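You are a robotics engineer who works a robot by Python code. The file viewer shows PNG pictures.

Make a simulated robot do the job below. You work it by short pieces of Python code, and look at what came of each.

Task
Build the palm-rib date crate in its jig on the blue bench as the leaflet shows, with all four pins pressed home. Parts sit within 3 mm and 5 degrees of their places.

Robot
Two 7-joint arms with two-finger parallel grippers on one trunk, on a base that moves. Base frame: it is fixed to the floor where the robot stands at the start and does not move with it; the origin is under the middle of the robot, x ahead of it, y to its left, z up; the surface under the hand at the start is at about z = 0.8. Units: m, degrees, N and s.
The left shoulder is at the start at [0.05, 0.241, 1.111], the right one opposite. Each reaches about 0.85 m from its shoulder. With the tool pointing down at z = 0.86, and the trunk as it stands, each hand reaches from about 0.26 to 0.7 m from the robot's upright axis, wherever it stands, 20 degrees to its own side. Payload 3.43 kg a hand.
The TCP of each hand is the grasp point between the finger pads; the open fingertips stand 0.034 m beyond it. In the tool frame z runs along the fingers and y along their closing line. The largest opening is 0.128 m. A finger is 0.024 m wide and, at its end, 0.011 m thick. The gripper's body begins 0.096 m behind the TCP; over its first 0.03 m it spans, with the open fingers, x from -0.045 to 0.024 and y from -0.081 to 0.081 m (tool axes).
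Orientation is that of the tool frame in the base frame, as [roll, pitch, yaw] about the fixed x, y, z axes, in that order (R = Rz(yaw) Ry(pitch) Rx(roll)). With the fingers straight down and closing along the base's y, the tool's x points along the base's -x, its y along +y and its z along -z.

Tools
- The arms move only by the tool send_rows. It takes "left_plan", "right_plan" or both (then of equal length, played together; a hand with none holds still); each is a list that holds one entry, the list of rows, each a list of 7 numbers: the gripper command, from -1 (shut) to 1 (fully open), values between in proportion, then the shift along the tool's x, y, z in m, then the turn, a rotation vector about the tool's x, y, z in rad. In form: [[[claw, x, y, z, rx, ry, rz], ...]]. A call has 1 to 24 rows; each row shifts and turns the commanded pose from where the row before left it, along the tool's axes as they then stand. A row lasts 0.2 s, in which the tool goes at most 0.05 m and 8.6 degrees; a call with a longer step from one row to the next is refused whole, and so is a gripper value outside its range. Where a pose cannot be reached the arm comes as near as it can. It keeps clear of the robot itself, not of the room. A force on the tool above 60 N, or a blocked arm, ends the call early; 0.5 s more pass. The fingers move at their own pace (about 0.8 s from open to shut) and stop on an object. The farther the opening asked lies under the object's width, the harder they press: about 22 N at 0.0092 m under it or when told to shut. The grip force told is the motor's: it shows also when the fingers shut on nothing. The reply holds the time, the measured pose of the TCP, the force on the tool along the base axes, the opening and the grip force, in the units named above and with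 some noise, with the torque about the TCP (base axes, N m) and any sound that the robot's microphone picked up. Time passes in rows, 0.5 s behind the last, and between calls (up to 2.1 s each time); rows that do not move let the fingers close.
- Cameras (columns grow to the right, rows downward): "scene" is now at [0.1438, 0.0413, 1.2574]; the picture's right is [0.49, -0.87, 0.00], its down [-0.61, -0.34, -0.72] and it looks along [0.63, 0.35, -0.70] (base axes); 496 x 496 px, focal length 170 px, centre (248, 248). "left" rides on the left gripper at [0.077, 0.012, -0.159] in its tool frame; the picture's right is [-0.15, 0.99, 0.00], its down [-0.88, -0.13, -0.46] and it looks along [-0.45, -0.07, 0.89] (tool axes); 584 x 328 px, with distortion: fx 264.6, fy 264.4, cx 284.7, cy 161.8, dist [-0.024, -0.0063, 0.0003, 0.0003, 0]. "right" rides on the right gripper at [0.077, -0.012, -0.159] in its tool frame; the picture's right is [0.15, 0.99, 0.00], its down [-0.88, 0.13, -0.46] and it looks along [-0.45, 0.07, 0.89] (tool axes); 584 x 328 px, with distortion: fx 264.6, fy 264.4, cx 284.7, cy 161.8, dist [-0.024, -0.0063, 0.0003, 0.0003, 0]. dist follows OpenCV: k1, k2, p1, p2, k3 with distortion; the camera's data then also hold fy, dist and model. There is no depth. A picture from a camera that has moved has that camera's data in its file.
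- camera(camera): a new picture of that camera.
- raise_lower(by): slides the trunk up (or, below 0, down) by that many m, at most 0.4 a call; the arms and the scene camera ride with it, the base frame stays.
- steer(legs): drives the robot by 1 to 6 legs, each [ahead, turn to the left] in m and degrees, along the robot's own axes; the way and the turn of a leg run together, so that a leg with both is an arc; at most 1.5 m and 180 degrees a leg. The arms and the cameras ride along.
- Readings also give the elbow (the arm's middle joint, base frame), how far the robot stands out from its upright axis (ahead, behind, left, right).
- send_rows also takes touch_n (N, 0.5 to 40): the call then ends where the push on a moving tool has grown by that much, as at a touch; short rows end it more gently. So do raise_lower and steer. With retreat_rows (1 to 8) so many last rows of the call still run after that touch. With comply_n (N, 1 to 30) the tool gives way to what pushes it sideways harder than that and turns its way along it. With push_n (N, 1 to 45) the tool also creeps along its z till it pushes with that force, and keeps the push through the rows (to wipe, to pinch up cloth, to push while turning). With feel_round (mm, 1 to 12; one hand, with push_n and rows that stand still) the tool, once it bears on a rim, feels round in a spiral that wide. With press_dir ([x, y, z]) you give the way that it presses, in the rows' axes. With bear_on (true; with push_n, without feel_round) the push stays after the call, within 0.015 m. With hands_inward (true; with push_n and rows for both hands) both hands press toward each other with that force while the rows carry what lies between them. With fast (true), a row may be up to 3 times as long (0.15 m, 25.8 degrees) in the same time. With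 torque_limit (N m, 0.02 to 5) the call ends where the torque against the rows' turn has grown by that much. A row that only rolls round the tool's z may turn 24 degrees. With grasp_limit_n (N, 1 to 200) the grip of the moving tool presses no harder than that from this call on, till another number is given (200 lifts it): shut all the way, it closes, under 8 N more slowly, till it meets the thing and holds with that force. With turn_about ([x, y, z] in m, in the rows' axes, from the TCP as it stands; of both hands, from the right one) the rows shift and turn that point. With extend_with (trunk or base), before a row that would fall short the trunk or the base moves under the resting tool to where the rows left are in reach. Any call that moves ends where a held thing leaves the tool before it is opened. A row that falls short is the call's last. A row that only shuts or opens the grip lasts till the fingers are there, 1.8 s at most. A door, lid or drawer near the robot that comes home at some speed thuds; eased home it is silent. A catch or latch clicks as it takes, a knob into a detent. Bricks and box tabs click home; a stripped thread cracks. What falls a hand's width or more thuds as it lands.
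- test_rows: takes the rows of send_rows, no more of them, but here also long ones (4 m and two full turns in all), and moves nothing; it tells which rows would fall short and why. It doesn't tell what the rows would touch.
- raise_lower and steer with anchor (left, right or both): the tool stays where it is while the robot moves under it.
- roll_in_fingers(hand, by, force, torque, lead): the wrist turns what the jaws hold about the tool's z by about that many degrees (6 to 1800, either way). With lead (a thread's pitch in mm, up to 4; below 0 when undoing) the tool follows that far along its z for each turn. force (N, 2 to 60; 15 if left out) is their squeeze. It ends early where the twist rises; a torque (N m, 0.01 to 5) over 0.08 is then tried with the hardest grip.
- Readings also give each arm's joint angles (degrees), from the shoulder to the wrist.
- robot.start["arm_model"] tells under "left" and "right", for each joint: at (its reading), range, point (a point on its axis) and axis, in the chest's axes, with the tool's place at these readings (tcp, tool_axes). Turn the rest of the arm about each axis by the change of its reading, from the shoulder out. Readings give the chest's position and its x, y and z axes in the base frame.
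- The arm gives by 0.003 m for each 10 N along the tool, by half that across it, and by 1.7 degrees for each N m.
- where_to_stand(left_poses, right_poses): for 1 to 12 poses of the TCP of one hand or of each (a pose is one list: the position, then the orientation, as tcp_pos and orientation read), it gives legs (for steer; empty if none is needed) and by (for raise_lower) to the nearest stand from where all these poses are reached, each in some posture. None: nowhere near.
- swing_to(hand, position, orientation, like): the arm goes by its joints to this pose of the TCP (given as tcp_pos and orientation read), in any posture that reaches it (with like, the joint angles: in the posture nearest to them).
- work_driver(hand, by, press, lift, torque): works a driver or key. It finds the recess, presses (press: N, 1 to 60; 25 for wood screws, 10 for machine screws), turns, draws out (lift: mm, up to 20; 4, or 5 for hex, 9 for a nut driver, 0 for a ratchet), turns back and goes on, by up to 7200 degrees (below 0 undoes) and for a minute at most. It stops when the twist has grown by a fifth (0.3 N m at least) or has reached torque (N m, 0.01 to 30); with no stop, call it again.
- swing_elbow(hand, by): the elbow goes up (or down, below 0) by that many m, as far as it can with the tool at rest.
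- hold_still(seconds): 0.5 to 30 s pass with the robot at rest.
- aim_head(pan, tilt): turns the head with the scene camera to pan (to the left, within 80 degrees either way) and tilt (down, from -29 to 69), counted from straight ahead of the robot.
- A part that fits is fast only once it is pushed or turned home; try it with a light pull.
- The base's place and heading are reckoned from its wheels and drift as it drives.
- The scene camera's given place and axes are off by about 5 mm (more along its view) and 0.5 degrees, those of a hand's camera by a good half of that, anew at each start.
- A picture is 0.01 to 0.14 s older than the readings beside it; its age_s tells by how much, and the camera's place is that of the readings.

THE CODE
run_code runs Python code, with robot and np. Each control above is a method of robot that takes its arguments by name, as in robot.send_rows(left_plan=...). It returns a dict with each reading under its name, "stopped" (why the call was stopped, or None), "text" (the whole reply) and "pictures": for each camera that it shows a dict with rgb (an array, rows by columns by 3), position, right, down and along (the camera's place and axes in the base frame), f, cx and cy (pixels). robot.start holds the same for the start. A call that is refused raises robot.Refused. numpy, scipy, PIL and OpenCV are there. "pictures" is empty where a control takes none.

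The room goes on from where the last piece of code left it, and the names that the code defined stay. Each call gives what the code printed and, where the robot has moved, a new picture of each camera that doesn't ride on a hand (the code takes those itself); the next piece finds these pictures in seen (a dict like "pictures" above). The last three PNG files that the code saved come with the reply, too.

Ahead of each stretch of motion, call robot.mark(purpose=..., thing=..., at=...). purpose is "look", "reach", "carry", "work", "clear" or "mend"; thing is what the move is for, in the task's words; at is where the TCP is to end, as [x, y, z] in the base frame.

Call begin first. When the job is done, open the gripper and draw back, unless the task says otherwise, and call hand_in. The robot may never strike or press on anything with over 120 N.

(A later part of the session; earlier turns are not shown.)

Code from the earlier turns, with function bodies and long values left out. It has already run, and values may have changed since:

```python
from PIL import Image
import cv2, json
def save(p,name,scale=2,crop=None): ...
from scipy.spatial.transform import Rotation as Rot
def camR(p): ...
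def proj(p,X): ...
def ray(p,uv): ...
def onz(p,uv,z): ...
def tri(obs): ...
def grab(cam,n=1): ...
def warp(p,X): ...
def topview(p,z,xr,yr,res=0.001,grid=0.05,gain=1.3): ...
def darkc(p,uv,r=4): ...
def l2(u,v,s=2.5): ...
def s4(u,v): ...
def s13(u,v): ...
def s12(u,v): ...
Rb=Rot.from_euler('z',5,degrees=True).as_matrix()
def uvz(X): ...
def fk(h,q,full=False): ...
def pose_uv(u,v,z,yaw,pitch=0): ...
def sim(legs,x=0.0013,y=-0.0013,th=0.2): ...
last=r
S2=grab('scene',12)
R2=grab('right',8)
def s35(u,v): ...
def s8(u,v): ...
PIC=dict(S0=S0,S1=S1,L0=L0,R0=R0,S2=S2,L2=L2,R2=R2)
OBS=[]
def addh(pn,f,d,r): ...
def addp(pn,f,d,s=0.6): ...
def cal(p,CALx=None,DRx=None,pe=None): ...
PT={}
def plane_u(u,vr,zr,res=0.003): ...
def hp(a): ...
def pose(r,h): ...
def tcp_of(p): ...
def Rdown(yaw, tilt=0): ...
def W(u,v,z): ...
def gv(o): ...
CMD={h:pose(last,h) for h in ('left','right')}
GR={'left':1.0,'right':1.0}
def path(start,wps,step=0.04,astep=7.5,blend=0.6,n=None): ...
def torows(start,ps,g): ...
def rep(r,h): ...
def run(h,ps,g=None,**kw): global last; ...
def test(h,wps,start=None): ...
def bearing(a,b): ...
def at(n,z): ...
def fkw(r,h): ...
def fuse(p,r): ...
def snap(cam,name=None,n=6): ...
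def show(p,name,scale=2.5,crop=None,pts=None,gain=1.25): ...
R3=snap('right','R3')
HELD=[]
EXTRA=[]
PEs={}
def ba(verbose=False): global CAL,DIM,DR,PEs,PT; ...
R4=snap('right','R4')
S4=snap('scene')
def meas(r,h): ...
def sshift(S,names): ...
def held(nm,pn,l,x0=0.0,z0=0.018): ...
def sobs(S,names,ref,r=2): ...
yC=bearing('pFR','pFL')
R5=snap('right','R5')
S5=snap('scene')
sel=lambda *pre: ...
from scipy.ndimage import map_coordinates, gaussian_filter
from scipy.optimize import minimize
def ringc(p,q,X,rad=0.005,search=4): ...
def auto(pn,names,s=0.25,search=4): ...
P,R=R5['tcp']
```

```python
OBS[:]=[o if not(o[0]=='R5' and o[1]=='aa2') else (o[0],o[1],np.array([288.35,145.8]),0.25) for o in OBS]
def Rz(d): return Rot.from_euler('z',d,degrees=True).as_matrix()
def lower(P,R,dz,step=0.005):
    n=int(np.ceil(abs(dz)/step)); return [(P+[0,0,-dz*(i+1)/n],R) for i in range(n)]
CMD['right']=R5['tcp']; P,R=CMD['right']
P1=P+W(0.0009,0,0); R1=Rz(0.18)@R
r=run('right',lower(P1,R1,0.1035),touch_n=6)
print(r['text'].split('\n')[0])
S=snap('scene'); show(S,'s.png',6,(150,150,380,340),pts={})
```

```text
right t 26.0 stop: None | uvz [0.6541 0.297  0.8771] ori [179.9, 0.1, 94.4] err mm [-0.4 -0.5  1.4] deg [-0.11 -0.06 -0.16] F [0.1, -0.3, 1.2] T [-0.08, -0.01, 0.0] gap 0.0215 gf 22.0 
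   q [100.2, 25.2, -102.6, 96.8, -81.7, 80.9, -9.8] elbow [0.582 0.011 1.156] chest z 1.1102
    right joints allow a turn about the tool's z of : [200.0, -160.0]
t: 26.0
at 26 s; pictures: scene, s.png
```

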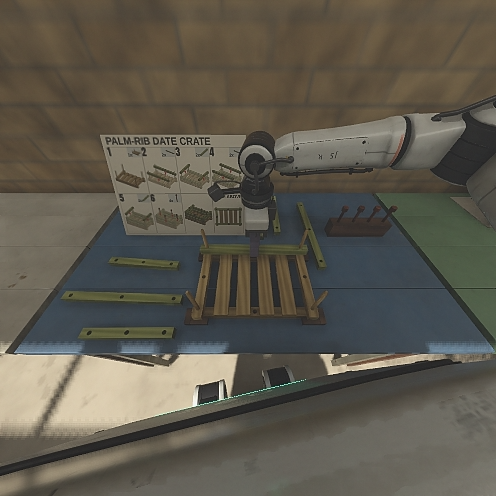

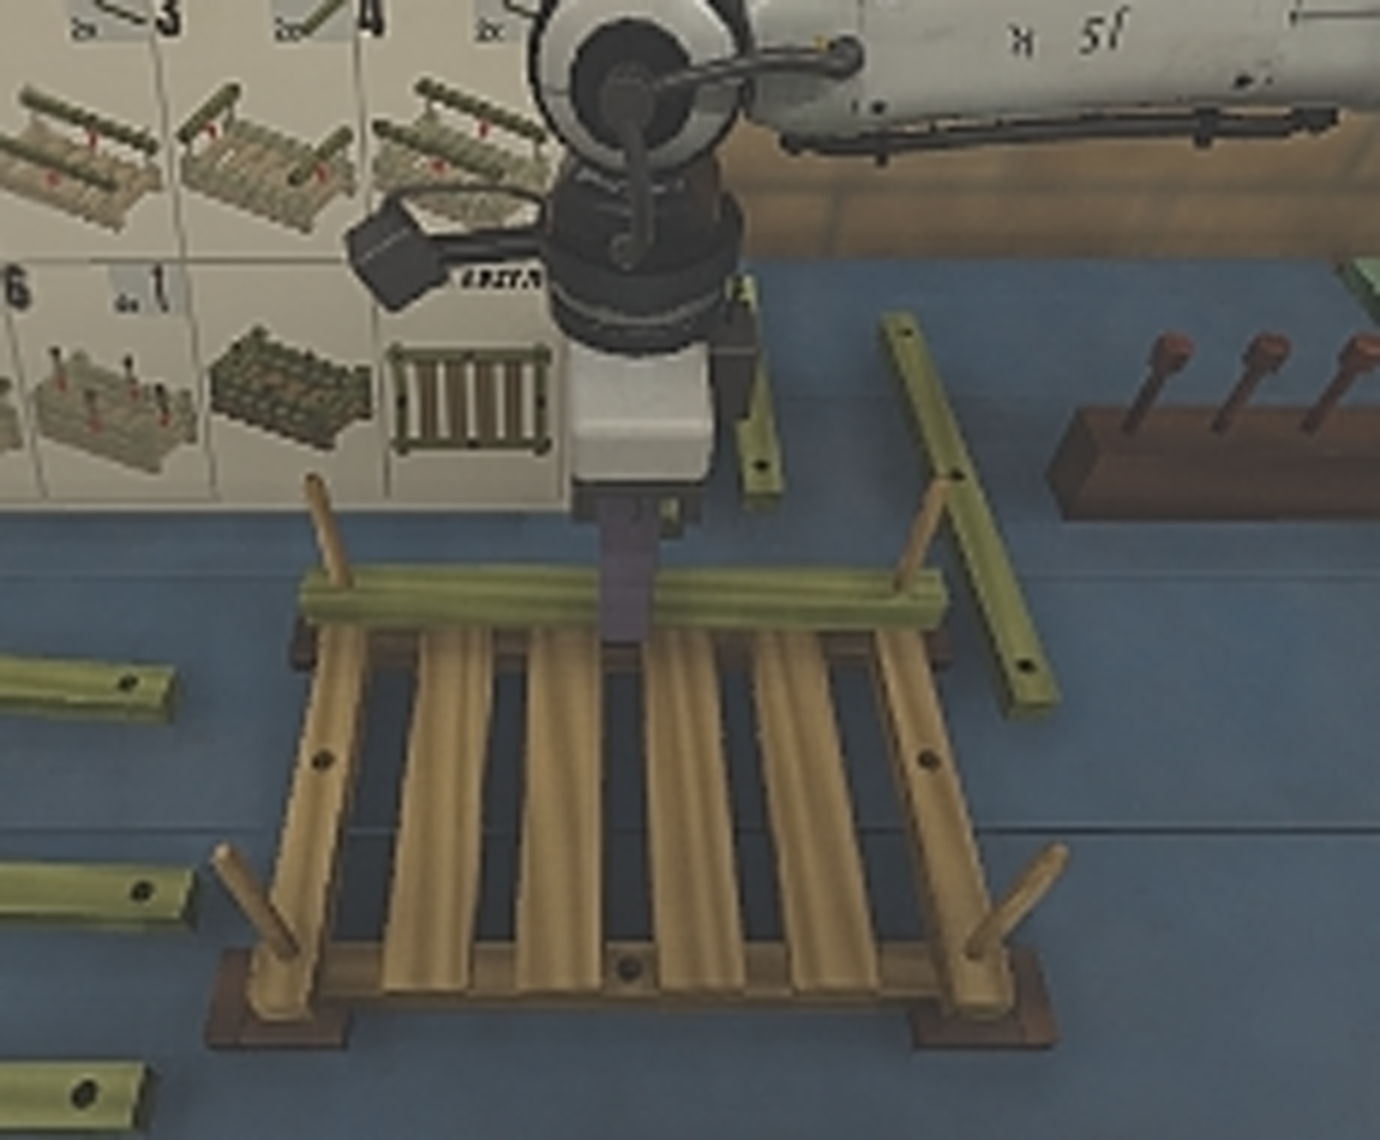

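```python
def run(h,ps,g=None,**kw):
    global last
    if g is None: g=GR[h]
    rows=torows(CMD[h],ps,g)
    assert len(rows)<=24,len(rows)
    r=robot.send_rows(**{h+'_plan':[rows]},**kw); last=r
    CMD[h]=ps[-1]; GR[h]=rows[-1][0]; rep(r,h)
    CMD[h]=meas(r,h)
    return r
CMD['right']=meas(last,'right'); SEAT={'F':CMD['right']}
P,R=CMD['right']; yB=bearing('B3','B1'); print(yB)
robot.mark(purpose='clear',thing='long palm rib',at=list(P+[0,0,0.06]))
r=run('right',[(P,R)]+path((P,R),[(P+[0,0,0.06],R)],step=0.04),gv(0.05))
robot.mark(purpose='reach',thing='second long palm rib',at=list(at('B2',0.837)))
ps=path(CMD['right'],[(W(0.67,0.27,0.995),Rdown(yC+15)),(at('B2',0.995),Rdown(yB-12)),(at('B2',0.91),Rdown(yB)),(at('B2',0.837),Rdown(yB))],step=0.035,astep=7.5)
r=run('right',ps+[ps[-1]]*2,[gv(0.05)]*(len(ps)+1)+[-1])
R6=snap('right','R6'); S6=snap('scene'); held('b','R6',1)
show(R6,'r.png',pts=sel('b','H','G','n')); show(S6,'s.png',5,(150,120,420,340),pts=sel('b'))
```

```text
-173.72448834853054
right t 27.8 stop: None | uvz [0.6542 0.2967 0.9354] ori [179.9, 0.1, 94.4] err mm [-0.1 -1.  -1.3] deg [-0.02 -0.05 -0.01] F [-0.4, 0.2, 1.0] T [-0.03, 0.02, -0.02] gap 0.0499 gf 0.1 
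   q [105.2, 25.6, -98.5, 95.8, -76.6, 87.0, -10.8] elbow [0.578 0.008 1.185] chest z 1.1101
    right joints allow a turn about the tool's z of : [210.0, -160.0]
right t 32.7 stop: None | uvz [0.769  0.0992 0.8374] ori [-179.9, -0.3, -173.7] err mm [1.6 0.9 0.4] deg [-0.11  0.3   0.02] F [1.2, -0.1, -1.0] T [-0.01, 0.05, 0.01] gap 0.0216 gf 22.2 
   q [90.5, 46.4, -97.6, 81.0, -88.4, 83.1, -137.0] elbow [ 0.543 -0.095  1.111] chest z 1.1104
    left_mean force : [-0.11, 0.07, -0.01]
    right_mean force : [0.09, 0.02, 0.02]
    right joints allow a turn about the tool's z of : [310.0, -30.0]
at 33 s; pictures: scene, r.png, s.png
```

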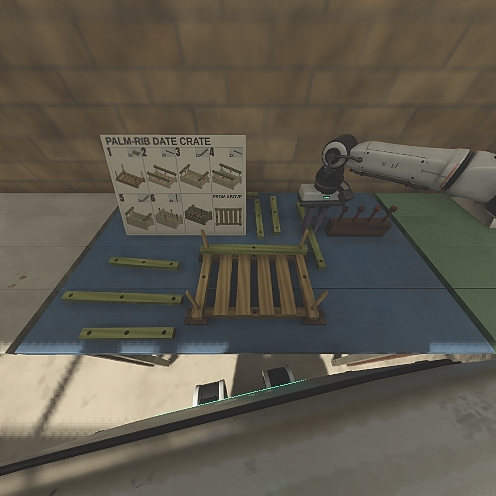

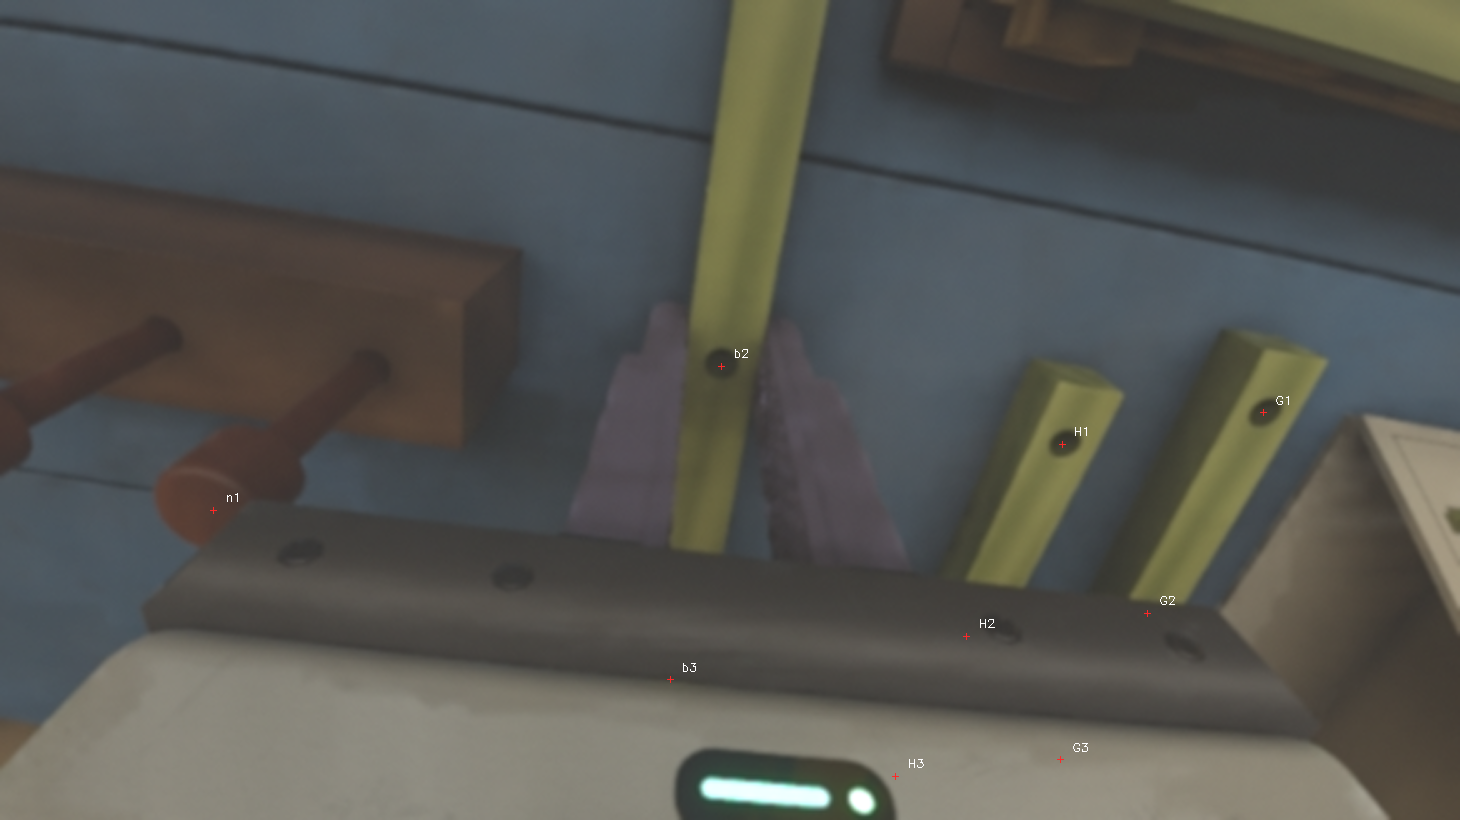

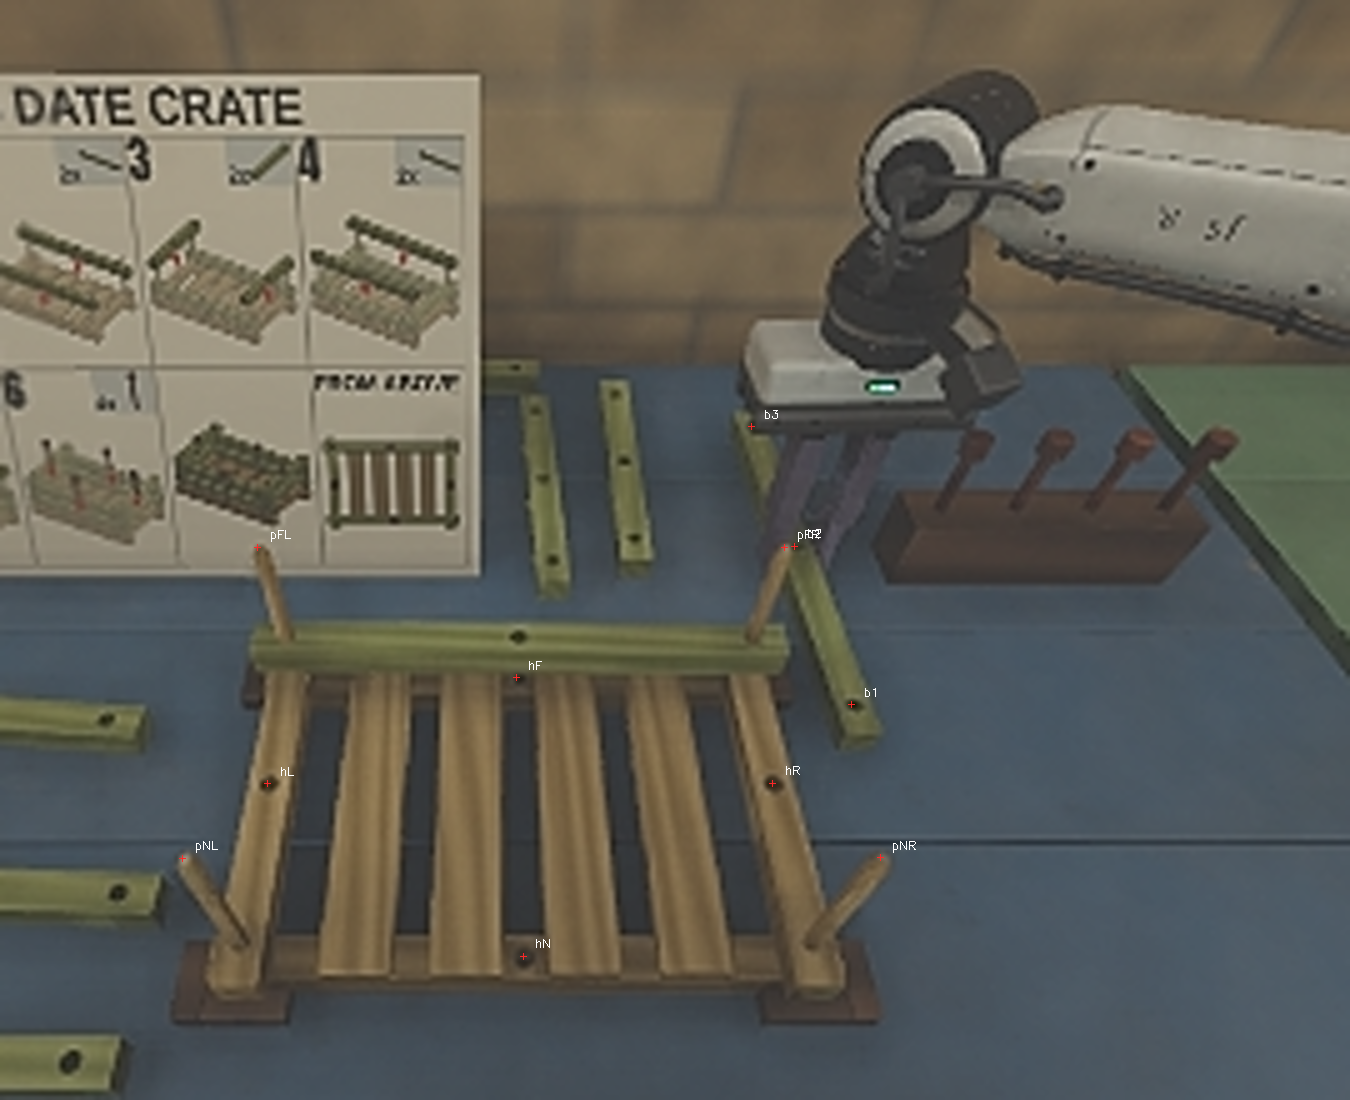

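```python
REF=['E1','E2','C1','C2','F1','hL','hR']
auto('R6',['b2','H1','G1']); sobs(S6,['b1'],REF)
EXTRA.append(lambda Q,d:[(Q['b2'][2]-d[0])/0.0003,(Q['b1'][2]-d[0])/0.0005])
OBS.append(('R6','n1',l2(198,507),0.8))
ba()
def ribframe(nm,pn):
    P,R=PIC[pn]['tcp']; y=R[:,1]; x=np.cross(y,[0,0,-1.]); x/=np.linalg.norm(x); Rr=np.c_[x,y,np.cross(x,y)]
    t=R.T@(PT[nm+'2']-P); t[1]=0
    print('rib in tool',np.round(t*1e3,1),np.round(np.degrees(Rot.from_matrix(R.T@Rr).as_rotvec()),2))
    return t,R.T@Rr
def toolfor(X,yaw,G):
    R=Rdown(yaw)@G[1].T; return np.asarray(X)-R@G[0],R
Gb=ribframe('b','R6'); yC=bearing('pFR','pFL')
CMD['right']=R6['tcp']; P,R=CMD['right']
robot.mark(purpose='carry',thing='second long palm rib',at=list(at('hN',0.877)))
r=run('right',path(CMD['right'],[(P+[0,0,0.16],R),toolfor(at('hN',0.982),yC,Gb),toolfor(at('hN',0.964),yC,Gb)],step=0.035,astep=7,blend=0.5))
R7=snap('right','R7'); S7=snap('scene'); held('bb','R7',1)
show(R7,'r.png',pts=sel('bb','G','H')); show(S7,'s.png',6,(140,170,380,350),pts=sel('bb'))
```

```text
R6 b2 [288.2 145. ] [ 0.  -1.1]; R6 H1 [425.5 176.9] [ 1.1 -0.3]; R6 G1 [505.6 164.6] [ 0.7 -0.1]; 
scene shift [-0.03  0.02] [-0.      0.     -0.0001]
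b1 [ 0.22 -0.01]
cost 58.7 n 261 dim [0.8201 0.2701 0.1697 0.933 ] [2.35 0.36 0.29 2.37]
scene [ -1.5  -1.9   7.1 -14.3  -3.9  -1.8] [0.8 1.6 1.8 1.4 1.5 1.2]
left [-0.9 -2.8  2.  -1.4 -1.2 -0.8] [0.9 1.4 2.2 2.  1.4 1.5]
right [-2.3  1.7 -5.3 -2.5  1.3 -3.2] [0.3 1.2 2.1 1.4 1.2 1.3]
hF [0.6543 0.298  0.8206] [0.5 0.4 2.4]
hL [0.5706 0.4336 0.8401] [0.5 0.5 2.4]
hN [0.4847 0.2992 0.8206] [0.5 0.4 2.4]
hR [0.5685 0.1636 0.8401] [0.5 0.4 2.4]
crate yaw 94.56955313772197
rib in tool [ 0.8  0.  17.3] [ 0.   -0.26 -0.  ]
right t 37.2 stop: None | uvz [0.4821 0.2961 0.9794] ori [-180.0, 0.0, 94.6] err mm [-2.6 -2.2 -1.9] deg [-0.26  0.    0.03] F [-0.2, -0.3, 0.0] T [-0.03, -0.04, -0.02] gap 0.0216 gf 21.7 
   q [118.5, 24.9, -94.3, 124.8, -64.1, 82.2, 17.2] elbow [0.552 0.008 1.249] chest z 1.1113
    right joints allow a turn about the tool's z of : [200.0, -200.0]
at 37 s; pictures: scene, r.png, s.png
```

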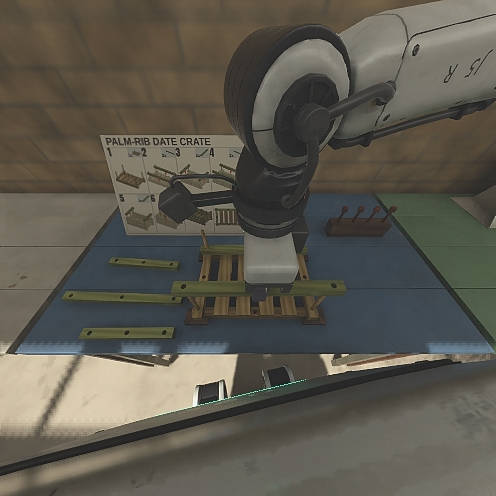

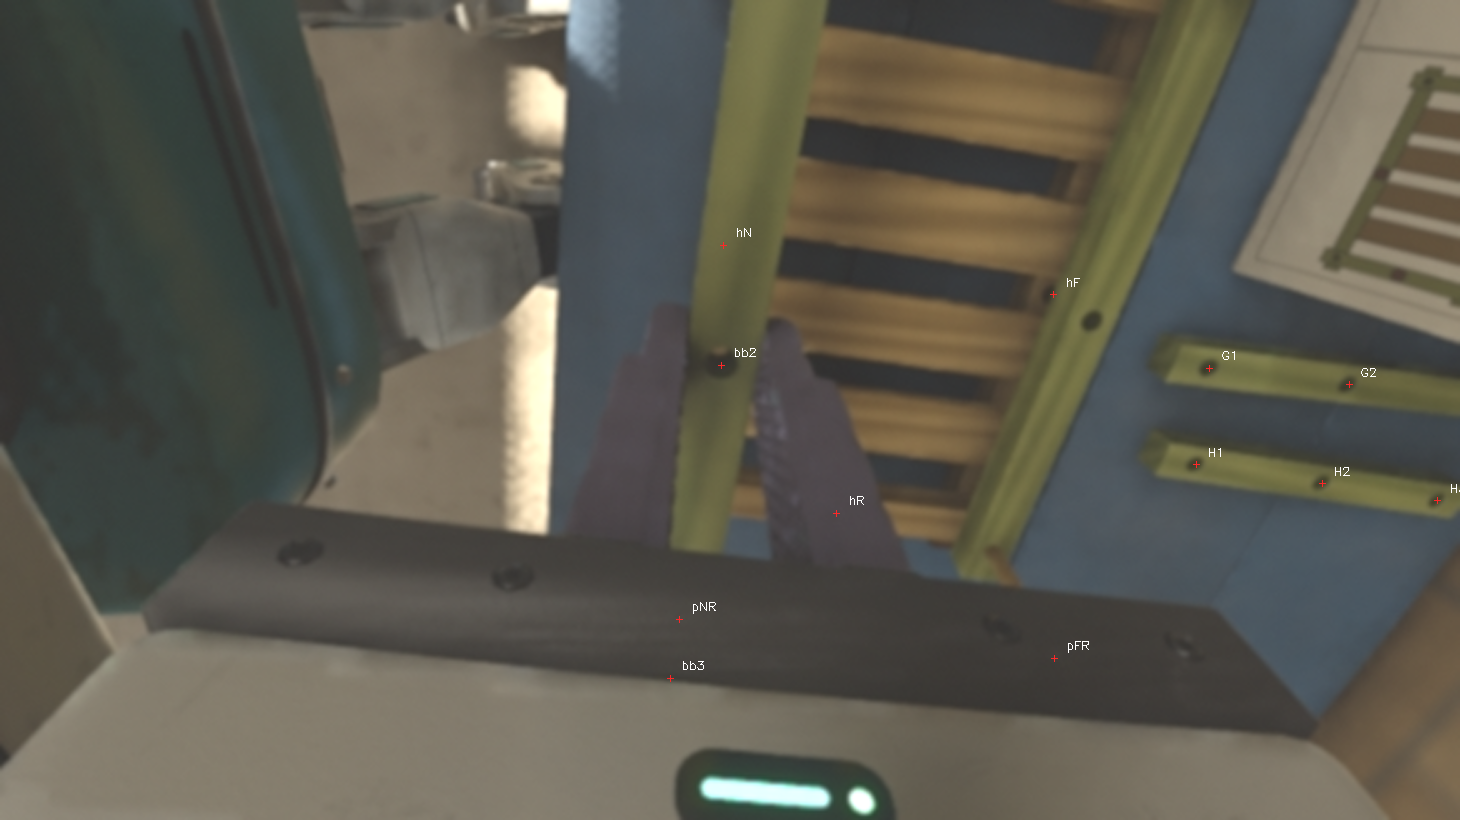

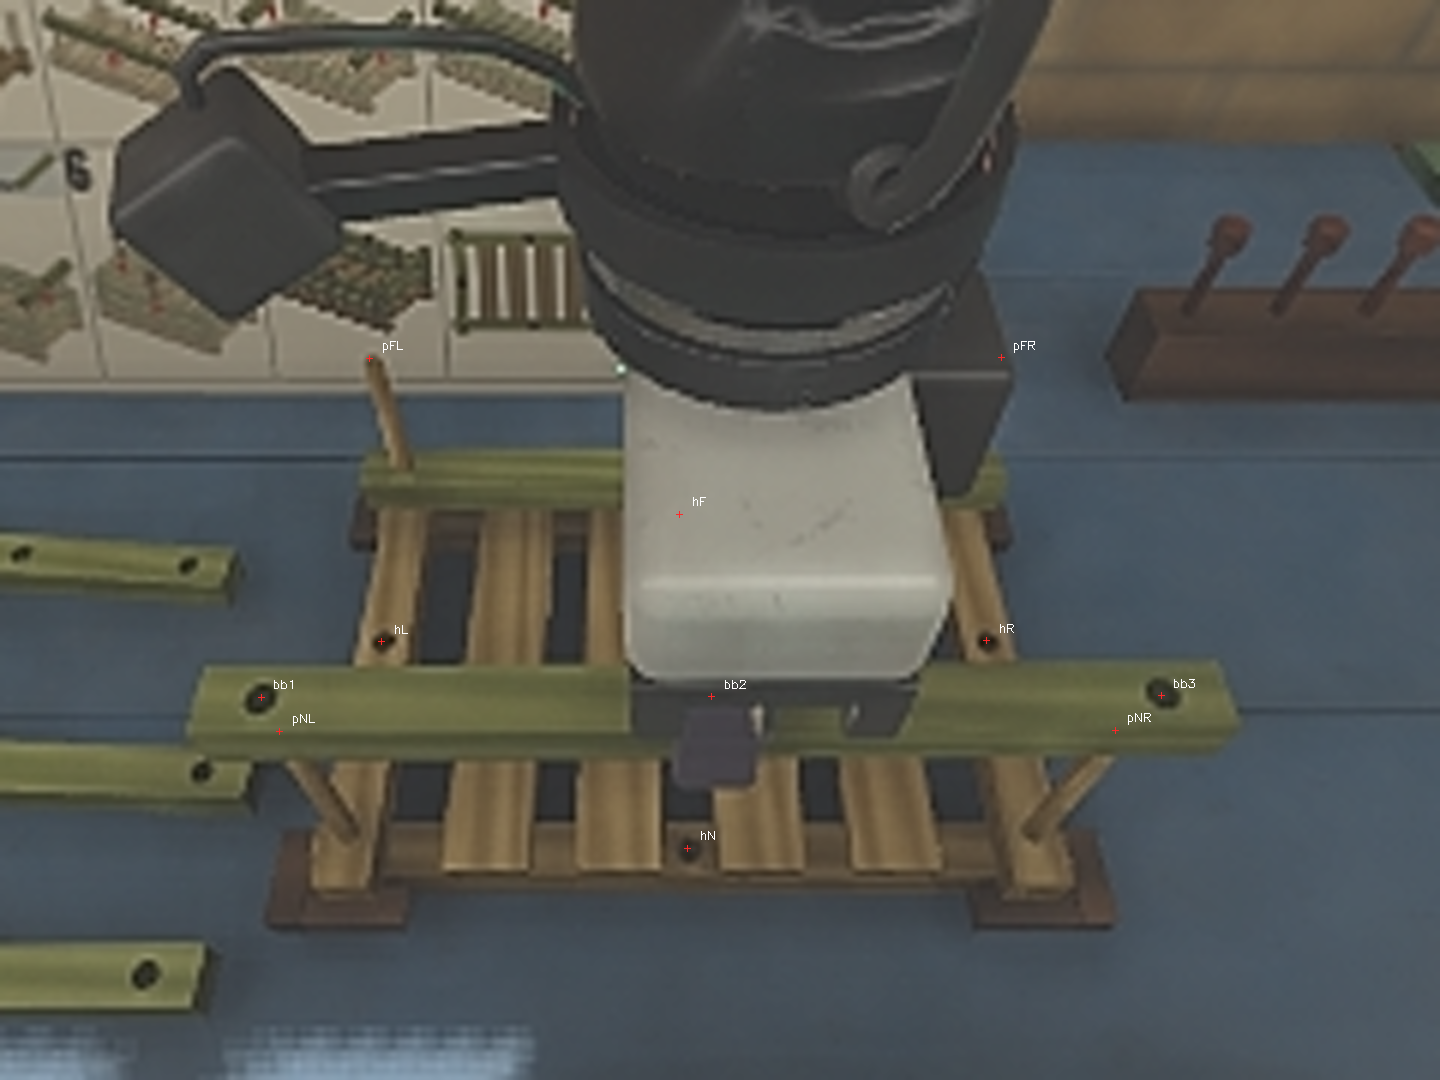

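```python
def sobs(S,names,ref,r=2):
    d=[ringc(S,cal(S2),PT[n],search=1.5)-ringc(S2,cal(S2),PT[n],search=1.5) for n in ref]
    sh=np.median(d,0); q=cal(S2,pe=PEs['S2']); print('scene shift',np.round(sh,2),np.round(S['position']-S2['position'],4))
    for n in names:
        OBS[:]=[o for o in OBS if not(o[0]=='S2' and o[1]==n)]
        c=ringc(S,q,PT[n],search=2.5); OBS.append(('S2',n,c-sh,0.2)); print(n,np.round(c-sh-proj(q,PT[n]),2))
def same(n1,p1,n2,p2):
    uv=[o[2] for o in OBS if o[0]==p1 and o[1]==n1+'2'][0]; c=ringc(PIC[p2],cal(PIC[p2]),PT[n2+'2']); print('slip px',np.round(c-uv,1))
    OBS.append((p2,n2+'2',uv,0.25))
    EXTRA.append(lambda Q,d:[((Q[n2+'2']-PIC[p2]['tcp'][0])@PIC[p2]['tcp'][1][:,2]-(Q[n1+'2']-PIC[p1]['tcp'][0])@PIC[p1]['tcp'][1][:,2])/0.0007])
def offset(nm,pa,pb):
    for a,b in ((nm+'1',pa),(nm+'3',pb)): print(a,b,np.round((PT[a]-PT[b])@Rb*1e3,1))
    d=(PT[pa]+PT[pb])/2-PT[nm+'2']; d[2]=0; a=(bearing(pb,pa)-bearing(nm+'3',nm+'1')+180)%360-180
    print('corr',np.round(d@Rb*1e3,1),round(a,2)); return d,a
auto('R7',['G1','G2','H1','H2'],search=2); same('b','R6','bb','R7'); sobs(S7,['bb1','bb3'],REF)
ba(); d,a=offset('bb','pNL','pNR')
assert np.linalg.norm(d)<0.006 and abs(a)<0.8
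CMD['right']=R7['tcp']; P,R=CMD['right']
P1=P+d+[0,0,-0.003]; R1=Rz(a)@R
r=run('right',[(P1,R1)]+lower(P1,R1,PT['bb2'][2]-0.003-0.8585),touch_n=6)
S=snap('scene'); show(S,'s.png',6,(140,170,380,350),pts={})
```

```text
R7 G1 [482.9 146.6] [-0.6 -0.2]; R7 G2 [538.4 153.4] [-0.7 -0. ]; R7 H1 [477.4 185.2] [-0.6 -0.2]; R7 H2 [527.9 192.5] [-0.5 -0.4]; 
slip px [0.2 0.9]
scene shift [0.02 0.17] [-0.     -0.0001  0.0008]
bb1 [-0.27  0.29]
bb3 [-0.38 -0.17]
cost 60.5 n 274 dim [0.82   0.2701 0.1697 0.9329] [2.33 0.35 0.28 2.36]
scene [ -1.5  -2.2   7.1 -13.8  -3.9  -2. ] [0.8 1.6 1.8 1.3 1.5 1.2]
left [-0.8 -2.8  2.  -1.3 -1.2 -0.9] [0.9 1.4 2.1 2.  1.4 1.5]
right [-2.4  1.6 -5.3 -2.4  1.  -3.5] [0.3 1.1 2.1 1.4 1.1 1.2]
hF [0.6544 0.298  0.8205] [0.4 0.3 2.4]
hL [0.5706 0.4337 0.84  ] [0.5 0.4 2.3]
hN [0.4847 0.2993 0.8206] [0.4 0.4 2.4]
hR [0.5685 0.1636 0.84  ] [0.4 0.3 2.3]
crate yaw 94.5596966894399
bb1 pNL [-2.4 -2.3 28.2]
bb3 pNR [-1.9 -2.3 29.3]
corr [2.1 2.3 0. ] -0.09
right t 41.9 stop: None | uvz [0.4855 0.3009 0.8768] ori [179.9, -0.3, 94.6] err mm [0.9 2.3 0.3] deg [ 0.35 -0.11  0.09] F [0.2, -0.7, 2.6] T [0.23, 0.06, -0.05] gap 0.0216 gf 22.1 
   q [108.8, 21.8, -106.2, 127.9, -81.3, 72.3, 22.4] elbow [0.572 0.026 1.201] chest z 1.1108
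    right joints allow a turn about the tool's z of : [210.0, -190.0]
at 42 s; pictures: scene, s.png
```

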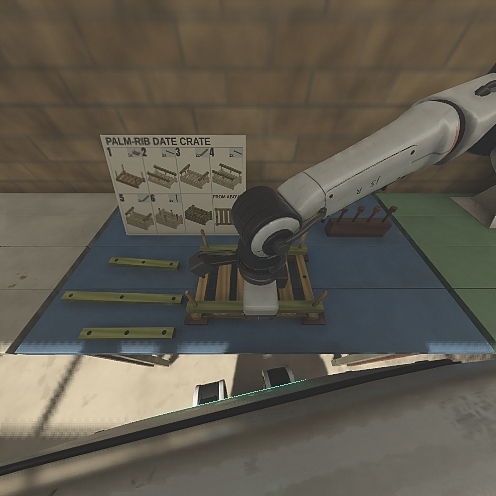

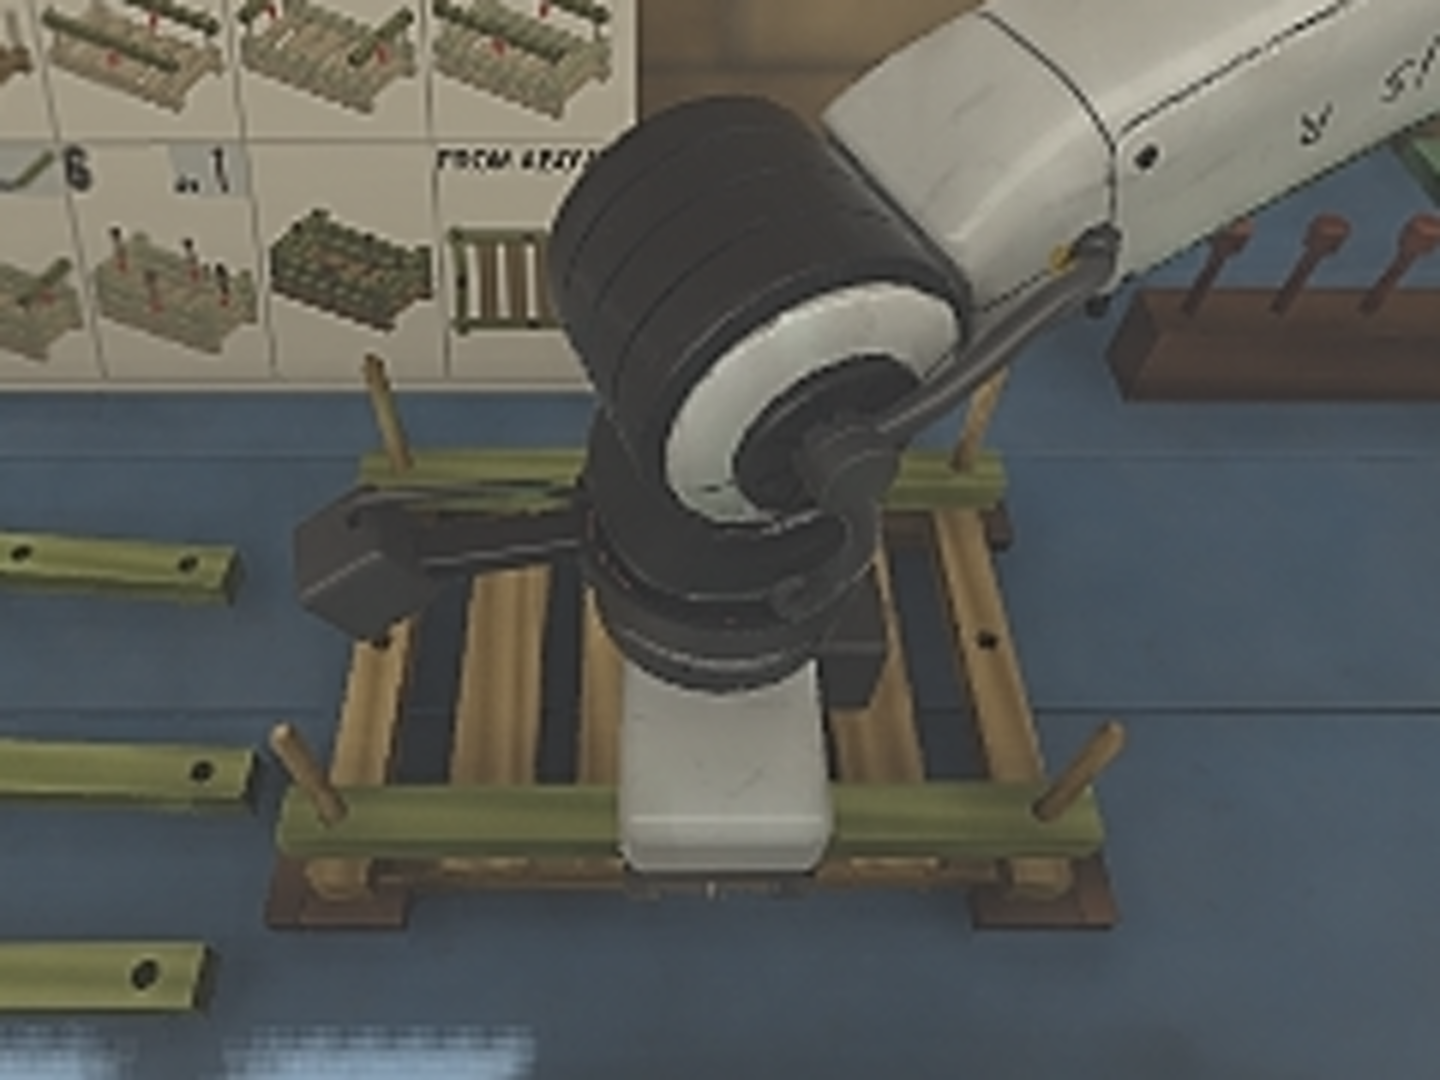

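```python
SEAT['N']=CMD['right']
def boxes(h,o):
    s=1 if h=='left' else -1; B=[]
    for k in (1,-1):
        B.append(('tip',(-.012,.012),sorted((k*o/2,k*(o/2+.011))),(0.005,.034)))
        B.append(('fing',(-.012,.012),sorted((k*o/2,k*(o/2+.017))),(-.096,.005)))
    B+=[('rail',(-.036,.024),(-.07,.07),(-.112,-.096)),('body',(-.034,.024),(-.076,.076),(-.14,-.112)),('box',(-.05,-.03),(-.03,.03),(-.15,-.112)),
        ('wrist',(-.042,.042),(-.042,.042),(-.2,-.14)),('joint',(-.055,.055),(-.055,.055),(-.285,-.2)),('cam',(.04,.105),(s*.012-.025,s*.012+.025),(-.195,-.15))]
    return B
def drawbox(p,T,h,o,name,scale,crop):
    show(p,name,scale,crop,pts={}); a=np.array(Image.open(name)); q=cal(p)
    for n,x,y,z in boxes(h,o):
        C=np.array([[i,j,k] for i in x for j in y for k in z]); uv=(proj(q,C@T[1].T+T[0])-crop[:2]+.5)*scale
        for i in range(8):
            for b in (1,2,4):
                if not i&b: cv2.line(a,tuple(uv[i].astype(int).tolist()),tuple(uv[i|b].astype(int).tolist()),(255,60,60),1)
    Image.fromarray(a).save(name)
drawbox(S5,R5['tcp'],'right',0.022,'a.png',5,(170,20,350,250)); drawbox(S2,R2['tcp'],'right',0.128,'b.png',5,(90,0,290,210)); drawbox(S6,R6['tcp'],'right',0.022,'c.png',8,(280,130,400,250))
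print({k:uvz(v) for k,v in PT.items() if k[0] in 'lGHDn'})
q=cal(R5); print('wall',[uvz(onz(q,l2(*x),0.80)) for x in ((1325,395),(1200,597))],'D end',[uvz(onz(q,l2(*x),0.82)) for x in ((1288,379),(1322,383))],'leaf',uvz(onz(q,l2(924,224),0.801)),uvz(onz(cal(R6),l2(1360,414),0.801)),uvz(onz(cal(R6),l2(1222,603),0.80)))
```

```text
{'D1': array([0.986, 0.291, 0.82 ]), 'G1': array([0.755, 0.271, 0.82 ]), 'G2': array([0.84 , 0.273, 0.82 ]), 'G3': array([0.925, 0.275, 0.82 ]), 'H1': array([0.776, 0.211, 0.82 ]), 'H2': array([0.861, 0.209, 0.82 ]), 'H3': array([0.946, 0.207, 0.82 ]), 'lBL': array([0.76 , 0.743, 0.804]), 'lBR': array([0.755, 0.321, 0.805]), 'lRR': array([0.945, 0.319, 0.805]), 'lTL': array([0.898, 0.731, 1.068]), 'lTR': array([0.901, 0.318, 1.067]), 'n1': array([0.772, 0.007, 0.908]), 'n2': array([ 0.768, -0.038,  0.911]), 'n3': array([ 0.768, -0.088,  0.911]), 'n4': array([ 0.767, -0.138,  0.912])}
wall [array([1.023, 0.258, 0.8  ]), array([1.021, 0.099, 0.8  ])] D end [array([0.974, 0.271, 0.82 ]), array([0.995, 0.271, 0.82 ])] leaf [0.757 0.321 0.801] [0.757 0.326 0.801] [0.847 0.322 0.8  ]
at 42 s; pictures: a.png, b.png, c.png
```

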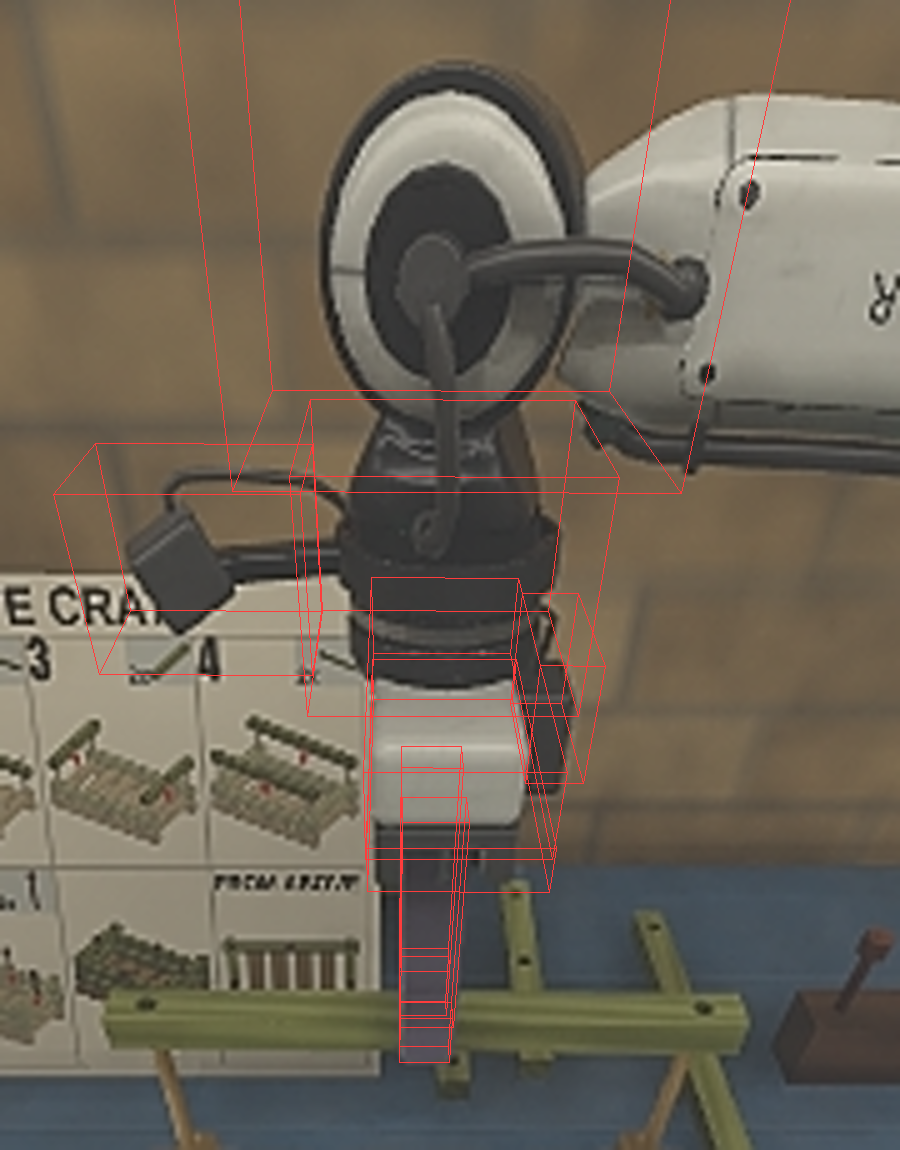

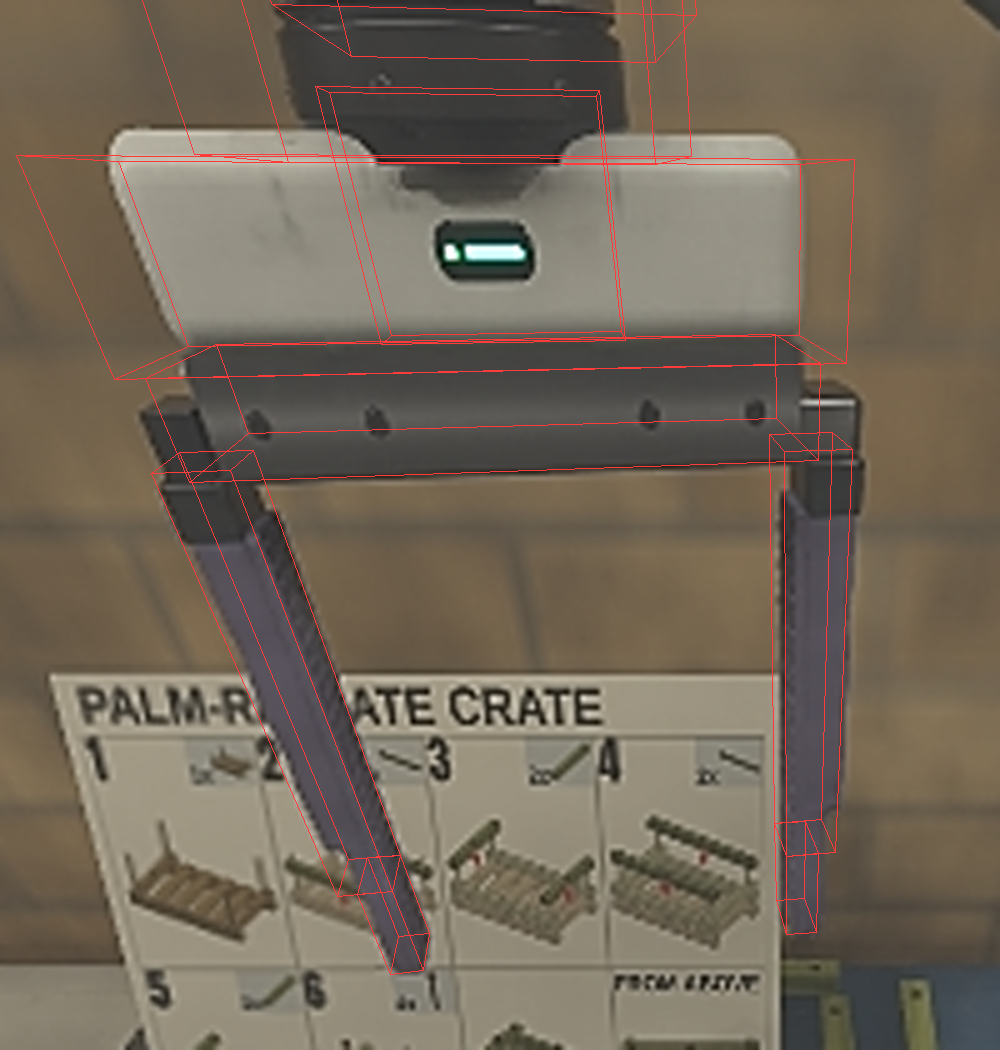

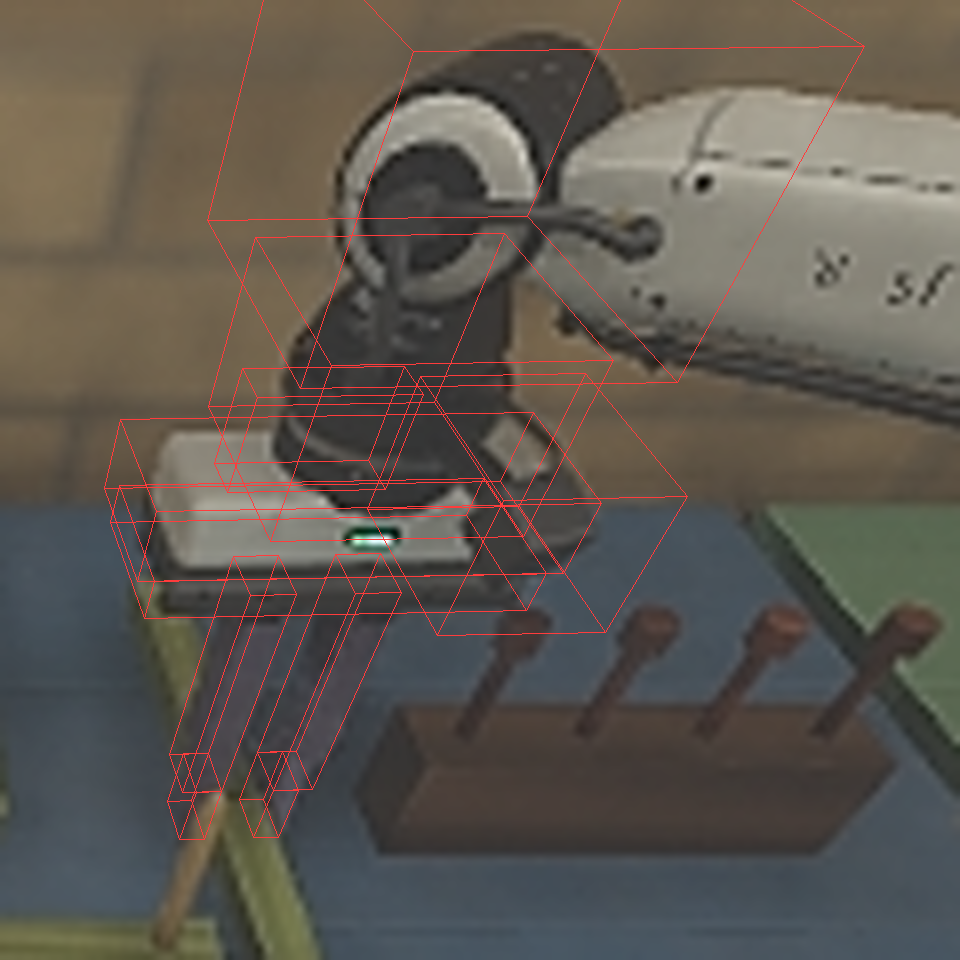

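```python
def boxes(h,o):
    s=1 if h=='left' else -1; B=[]
    for k in (1,-1):
        B.append(('tip',(-.012,.012),sorted((k*o/2,k*(o/2+.011))),(0.003,.034)))
        B.append(('fing',(-.012,.012),sorted((k*o/2,k*(o/2+.017))),(-.096,.003)))
    B+=[('body',(-.032,.024),(-.068,.068),(-.145,-.096)),('box',(-.046,-.03),(-.035,.035),(-.15,-.105)),
        ('wrist',(-.038,.038),(-.038,.038),(-.2,-.14)),('joint',(-.05,.05),(-.05,.05),(-.28,-.2)),('cam',(.04,.1),(s*.012-.025,s*.012+.025),(-.195,-.15))]
    return B
def bpts(x,y,z,d=0.008):
    ax=[np.linspace(a,b,max(2,int(np.ceil((b-a)/d))+1)) for a,b in (x,y,z)]
    G=np.stack(np.meshgrid(*ax,indexing='ij'),-1); m=np.ones(G.shape[:3],bool); m[1:-1,1:-1,1:-1]=False; return G[m]
def sdbox(X,lo,hi):
    d=np.maximum(np.array(lo)-X,X-np.array(hi)); return np.linalg.norm(np.maximum(d,0),axis=1)+np.minimum(d.max(1),0)
def env(X):
    u,v,z=X.T; E={}
    E['wall']=1.019-u; E['table']=np.where(u>0.39,z-0.80,1)
    E['leaf']=np.max([-(u-0.752)*0.872+(z-0.80)*0.489,0.318-v,v-0.745,z-1.072,u-0.948],0)
    E['posts']=np.min([sdbox(X,[*(PT[k]@Rb)[:2]-.005,0.8],[*(PT[k]@Rb)[:2]+.005,0.934]) for k in ('pNL','pNR','pFL','pFR')],0)
    E['pins']=np.minimum(sdbox(X,[.757,-.15,.8],[.781,.021,.915]),sdbox(X,[.747,-.166,.8],[.79,.038,.845]))
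    E['crate']=sdbox(X,[.462,.142,.8],[.677,.456,CRH])
    return E
CRH=0.86
def clear(h,ps,o,G=None,L=0.21,lim=0.03):
    parts=[(n,bpts(x,y,z)) for n,x,y,z in boxes(h,o)]
    if G is not None: parts.append(('rib',bpts((-L/2,L/2),(-.012,.012),(0,.02))@G[1].T+G[0]))
    best={}
    dense=[]
    for i in range(len(ps)):
        if i: dense.append((i-.5,((ps[i][0]+ps[i-1][0])/2,Rot.from_matrix([ps[i][1],ps[i-1][1]]).mean().as_matrix())))
        dense.append((i,ps[i]))
    for i,(P,R) in dense:
        for n,X in parts:
            for k,d in env((X@R.T+P)@Rb).items():
                if d.min()<best.get((n,k),(lim,))[0]: best[(n,k)]=(d.min(),i)
    print(len(ps),'rows; clear mm:',{a+'/'+b:(round(v[0]*1e3),v[1]) for (a,b),v in best.items()})
def grasp(rb,a,b,tilt=0,off=0,tipz=0.8035):
    yaw=bearing(b,a); R=Rdown(yaw,tilt); d=Rdown(yaw)[:,0]
    tip=at(rb+'2',tipz+0.012*abs(np.sin(np.radians(tilt))))+d*(off-0.007*np.tan(np.radians(tilt))); P=tip-0.034*R[:,2]
    return (P,R),(R.T@(PT[rb+'2']-P),R.T@Rdown(yaw))
def back(T,d,up=0): return T[0]-d*T[1][:,2]+[0,0,up],T[1]
yS=bearing('pFR','pNR'); print(yS)
TH,GH=grasp('H','H1','H3',tilt=8); TG,GG=grasp('G','G1','G3',tilt=20,off=0.025)
P,R=CMD['right']
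p0=[(P,R)]+path((P,R),[(P+[0,0,0.06],R)])
p1=path(p0[-1],[(W(0.51,0.29,0.995),Rdown(yC+12)),back(TH,0.16),TH],step=0.035,astep=7.5); clear('right',p1,0.046)
p2=path(TH,[back(TH,0.16),toolfor(at('hR',0.982),yS,GH),toolfor(at('hR',0.964),yS,GH)],step=0.035); clear('right',p2,0.022,GH)
TR=toolfor(at('hR',0.88),yS,GH)
p3=path(back(TR,0,0.06),[back(TR,0,0.1),back(TG,0.17),TG],step=0.03); clear('right',p3,0.04)
p4=path(TG,[back(TG,0.17),toolfor(W(0.68,0.30,0.985),yS,GG),toolfor(at('hL',0.982),yS,GG),toolfor(at('hL',0.964),yS,GG)],step=0.035); clear('right',p4,0.022,GG)
TL=toolfor(at('hL',0.88),yS,GG); clear('right',[TL],0.05)
test('right',[p0[-1],p1[3],p1[-5],TH,p2[4],p2[-3],p2[-1],TR,p3[1],p3[-6],TG,p4[5],p4[8],p4[-3],p4[-1],TL])
```

```text
-175.43459135234386
19 rows; clear mm: {'tip/table': (4, 18)}
15 rows; clear mm: {'tip/table': (21, 0), 'rib/table': (18, 0), 'rib/posts': (10, 14)}
16 rows; clear mm: {'tip/leaf': (15, 15), 'fing/leaf': (9, 15), 'tip/table': (4, 15), 'body/leaf': (25, 15), 'box/leaf': (23, 15)}
15 rows; clear mm: {'tip/table': (21, 0), 'tip/leaf': (24, 0), 'fing/leaf': (18, 0), 'rib/table': (18, 0), 'rib/leaf': (20, 6), 'rib/posts': (10, 14)}
1 rows; clear mm: {'tip/crate': (3, 0), 'fing/posts': (28, 0)}
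every row is in reach
at 42 s; pictures: scene
```

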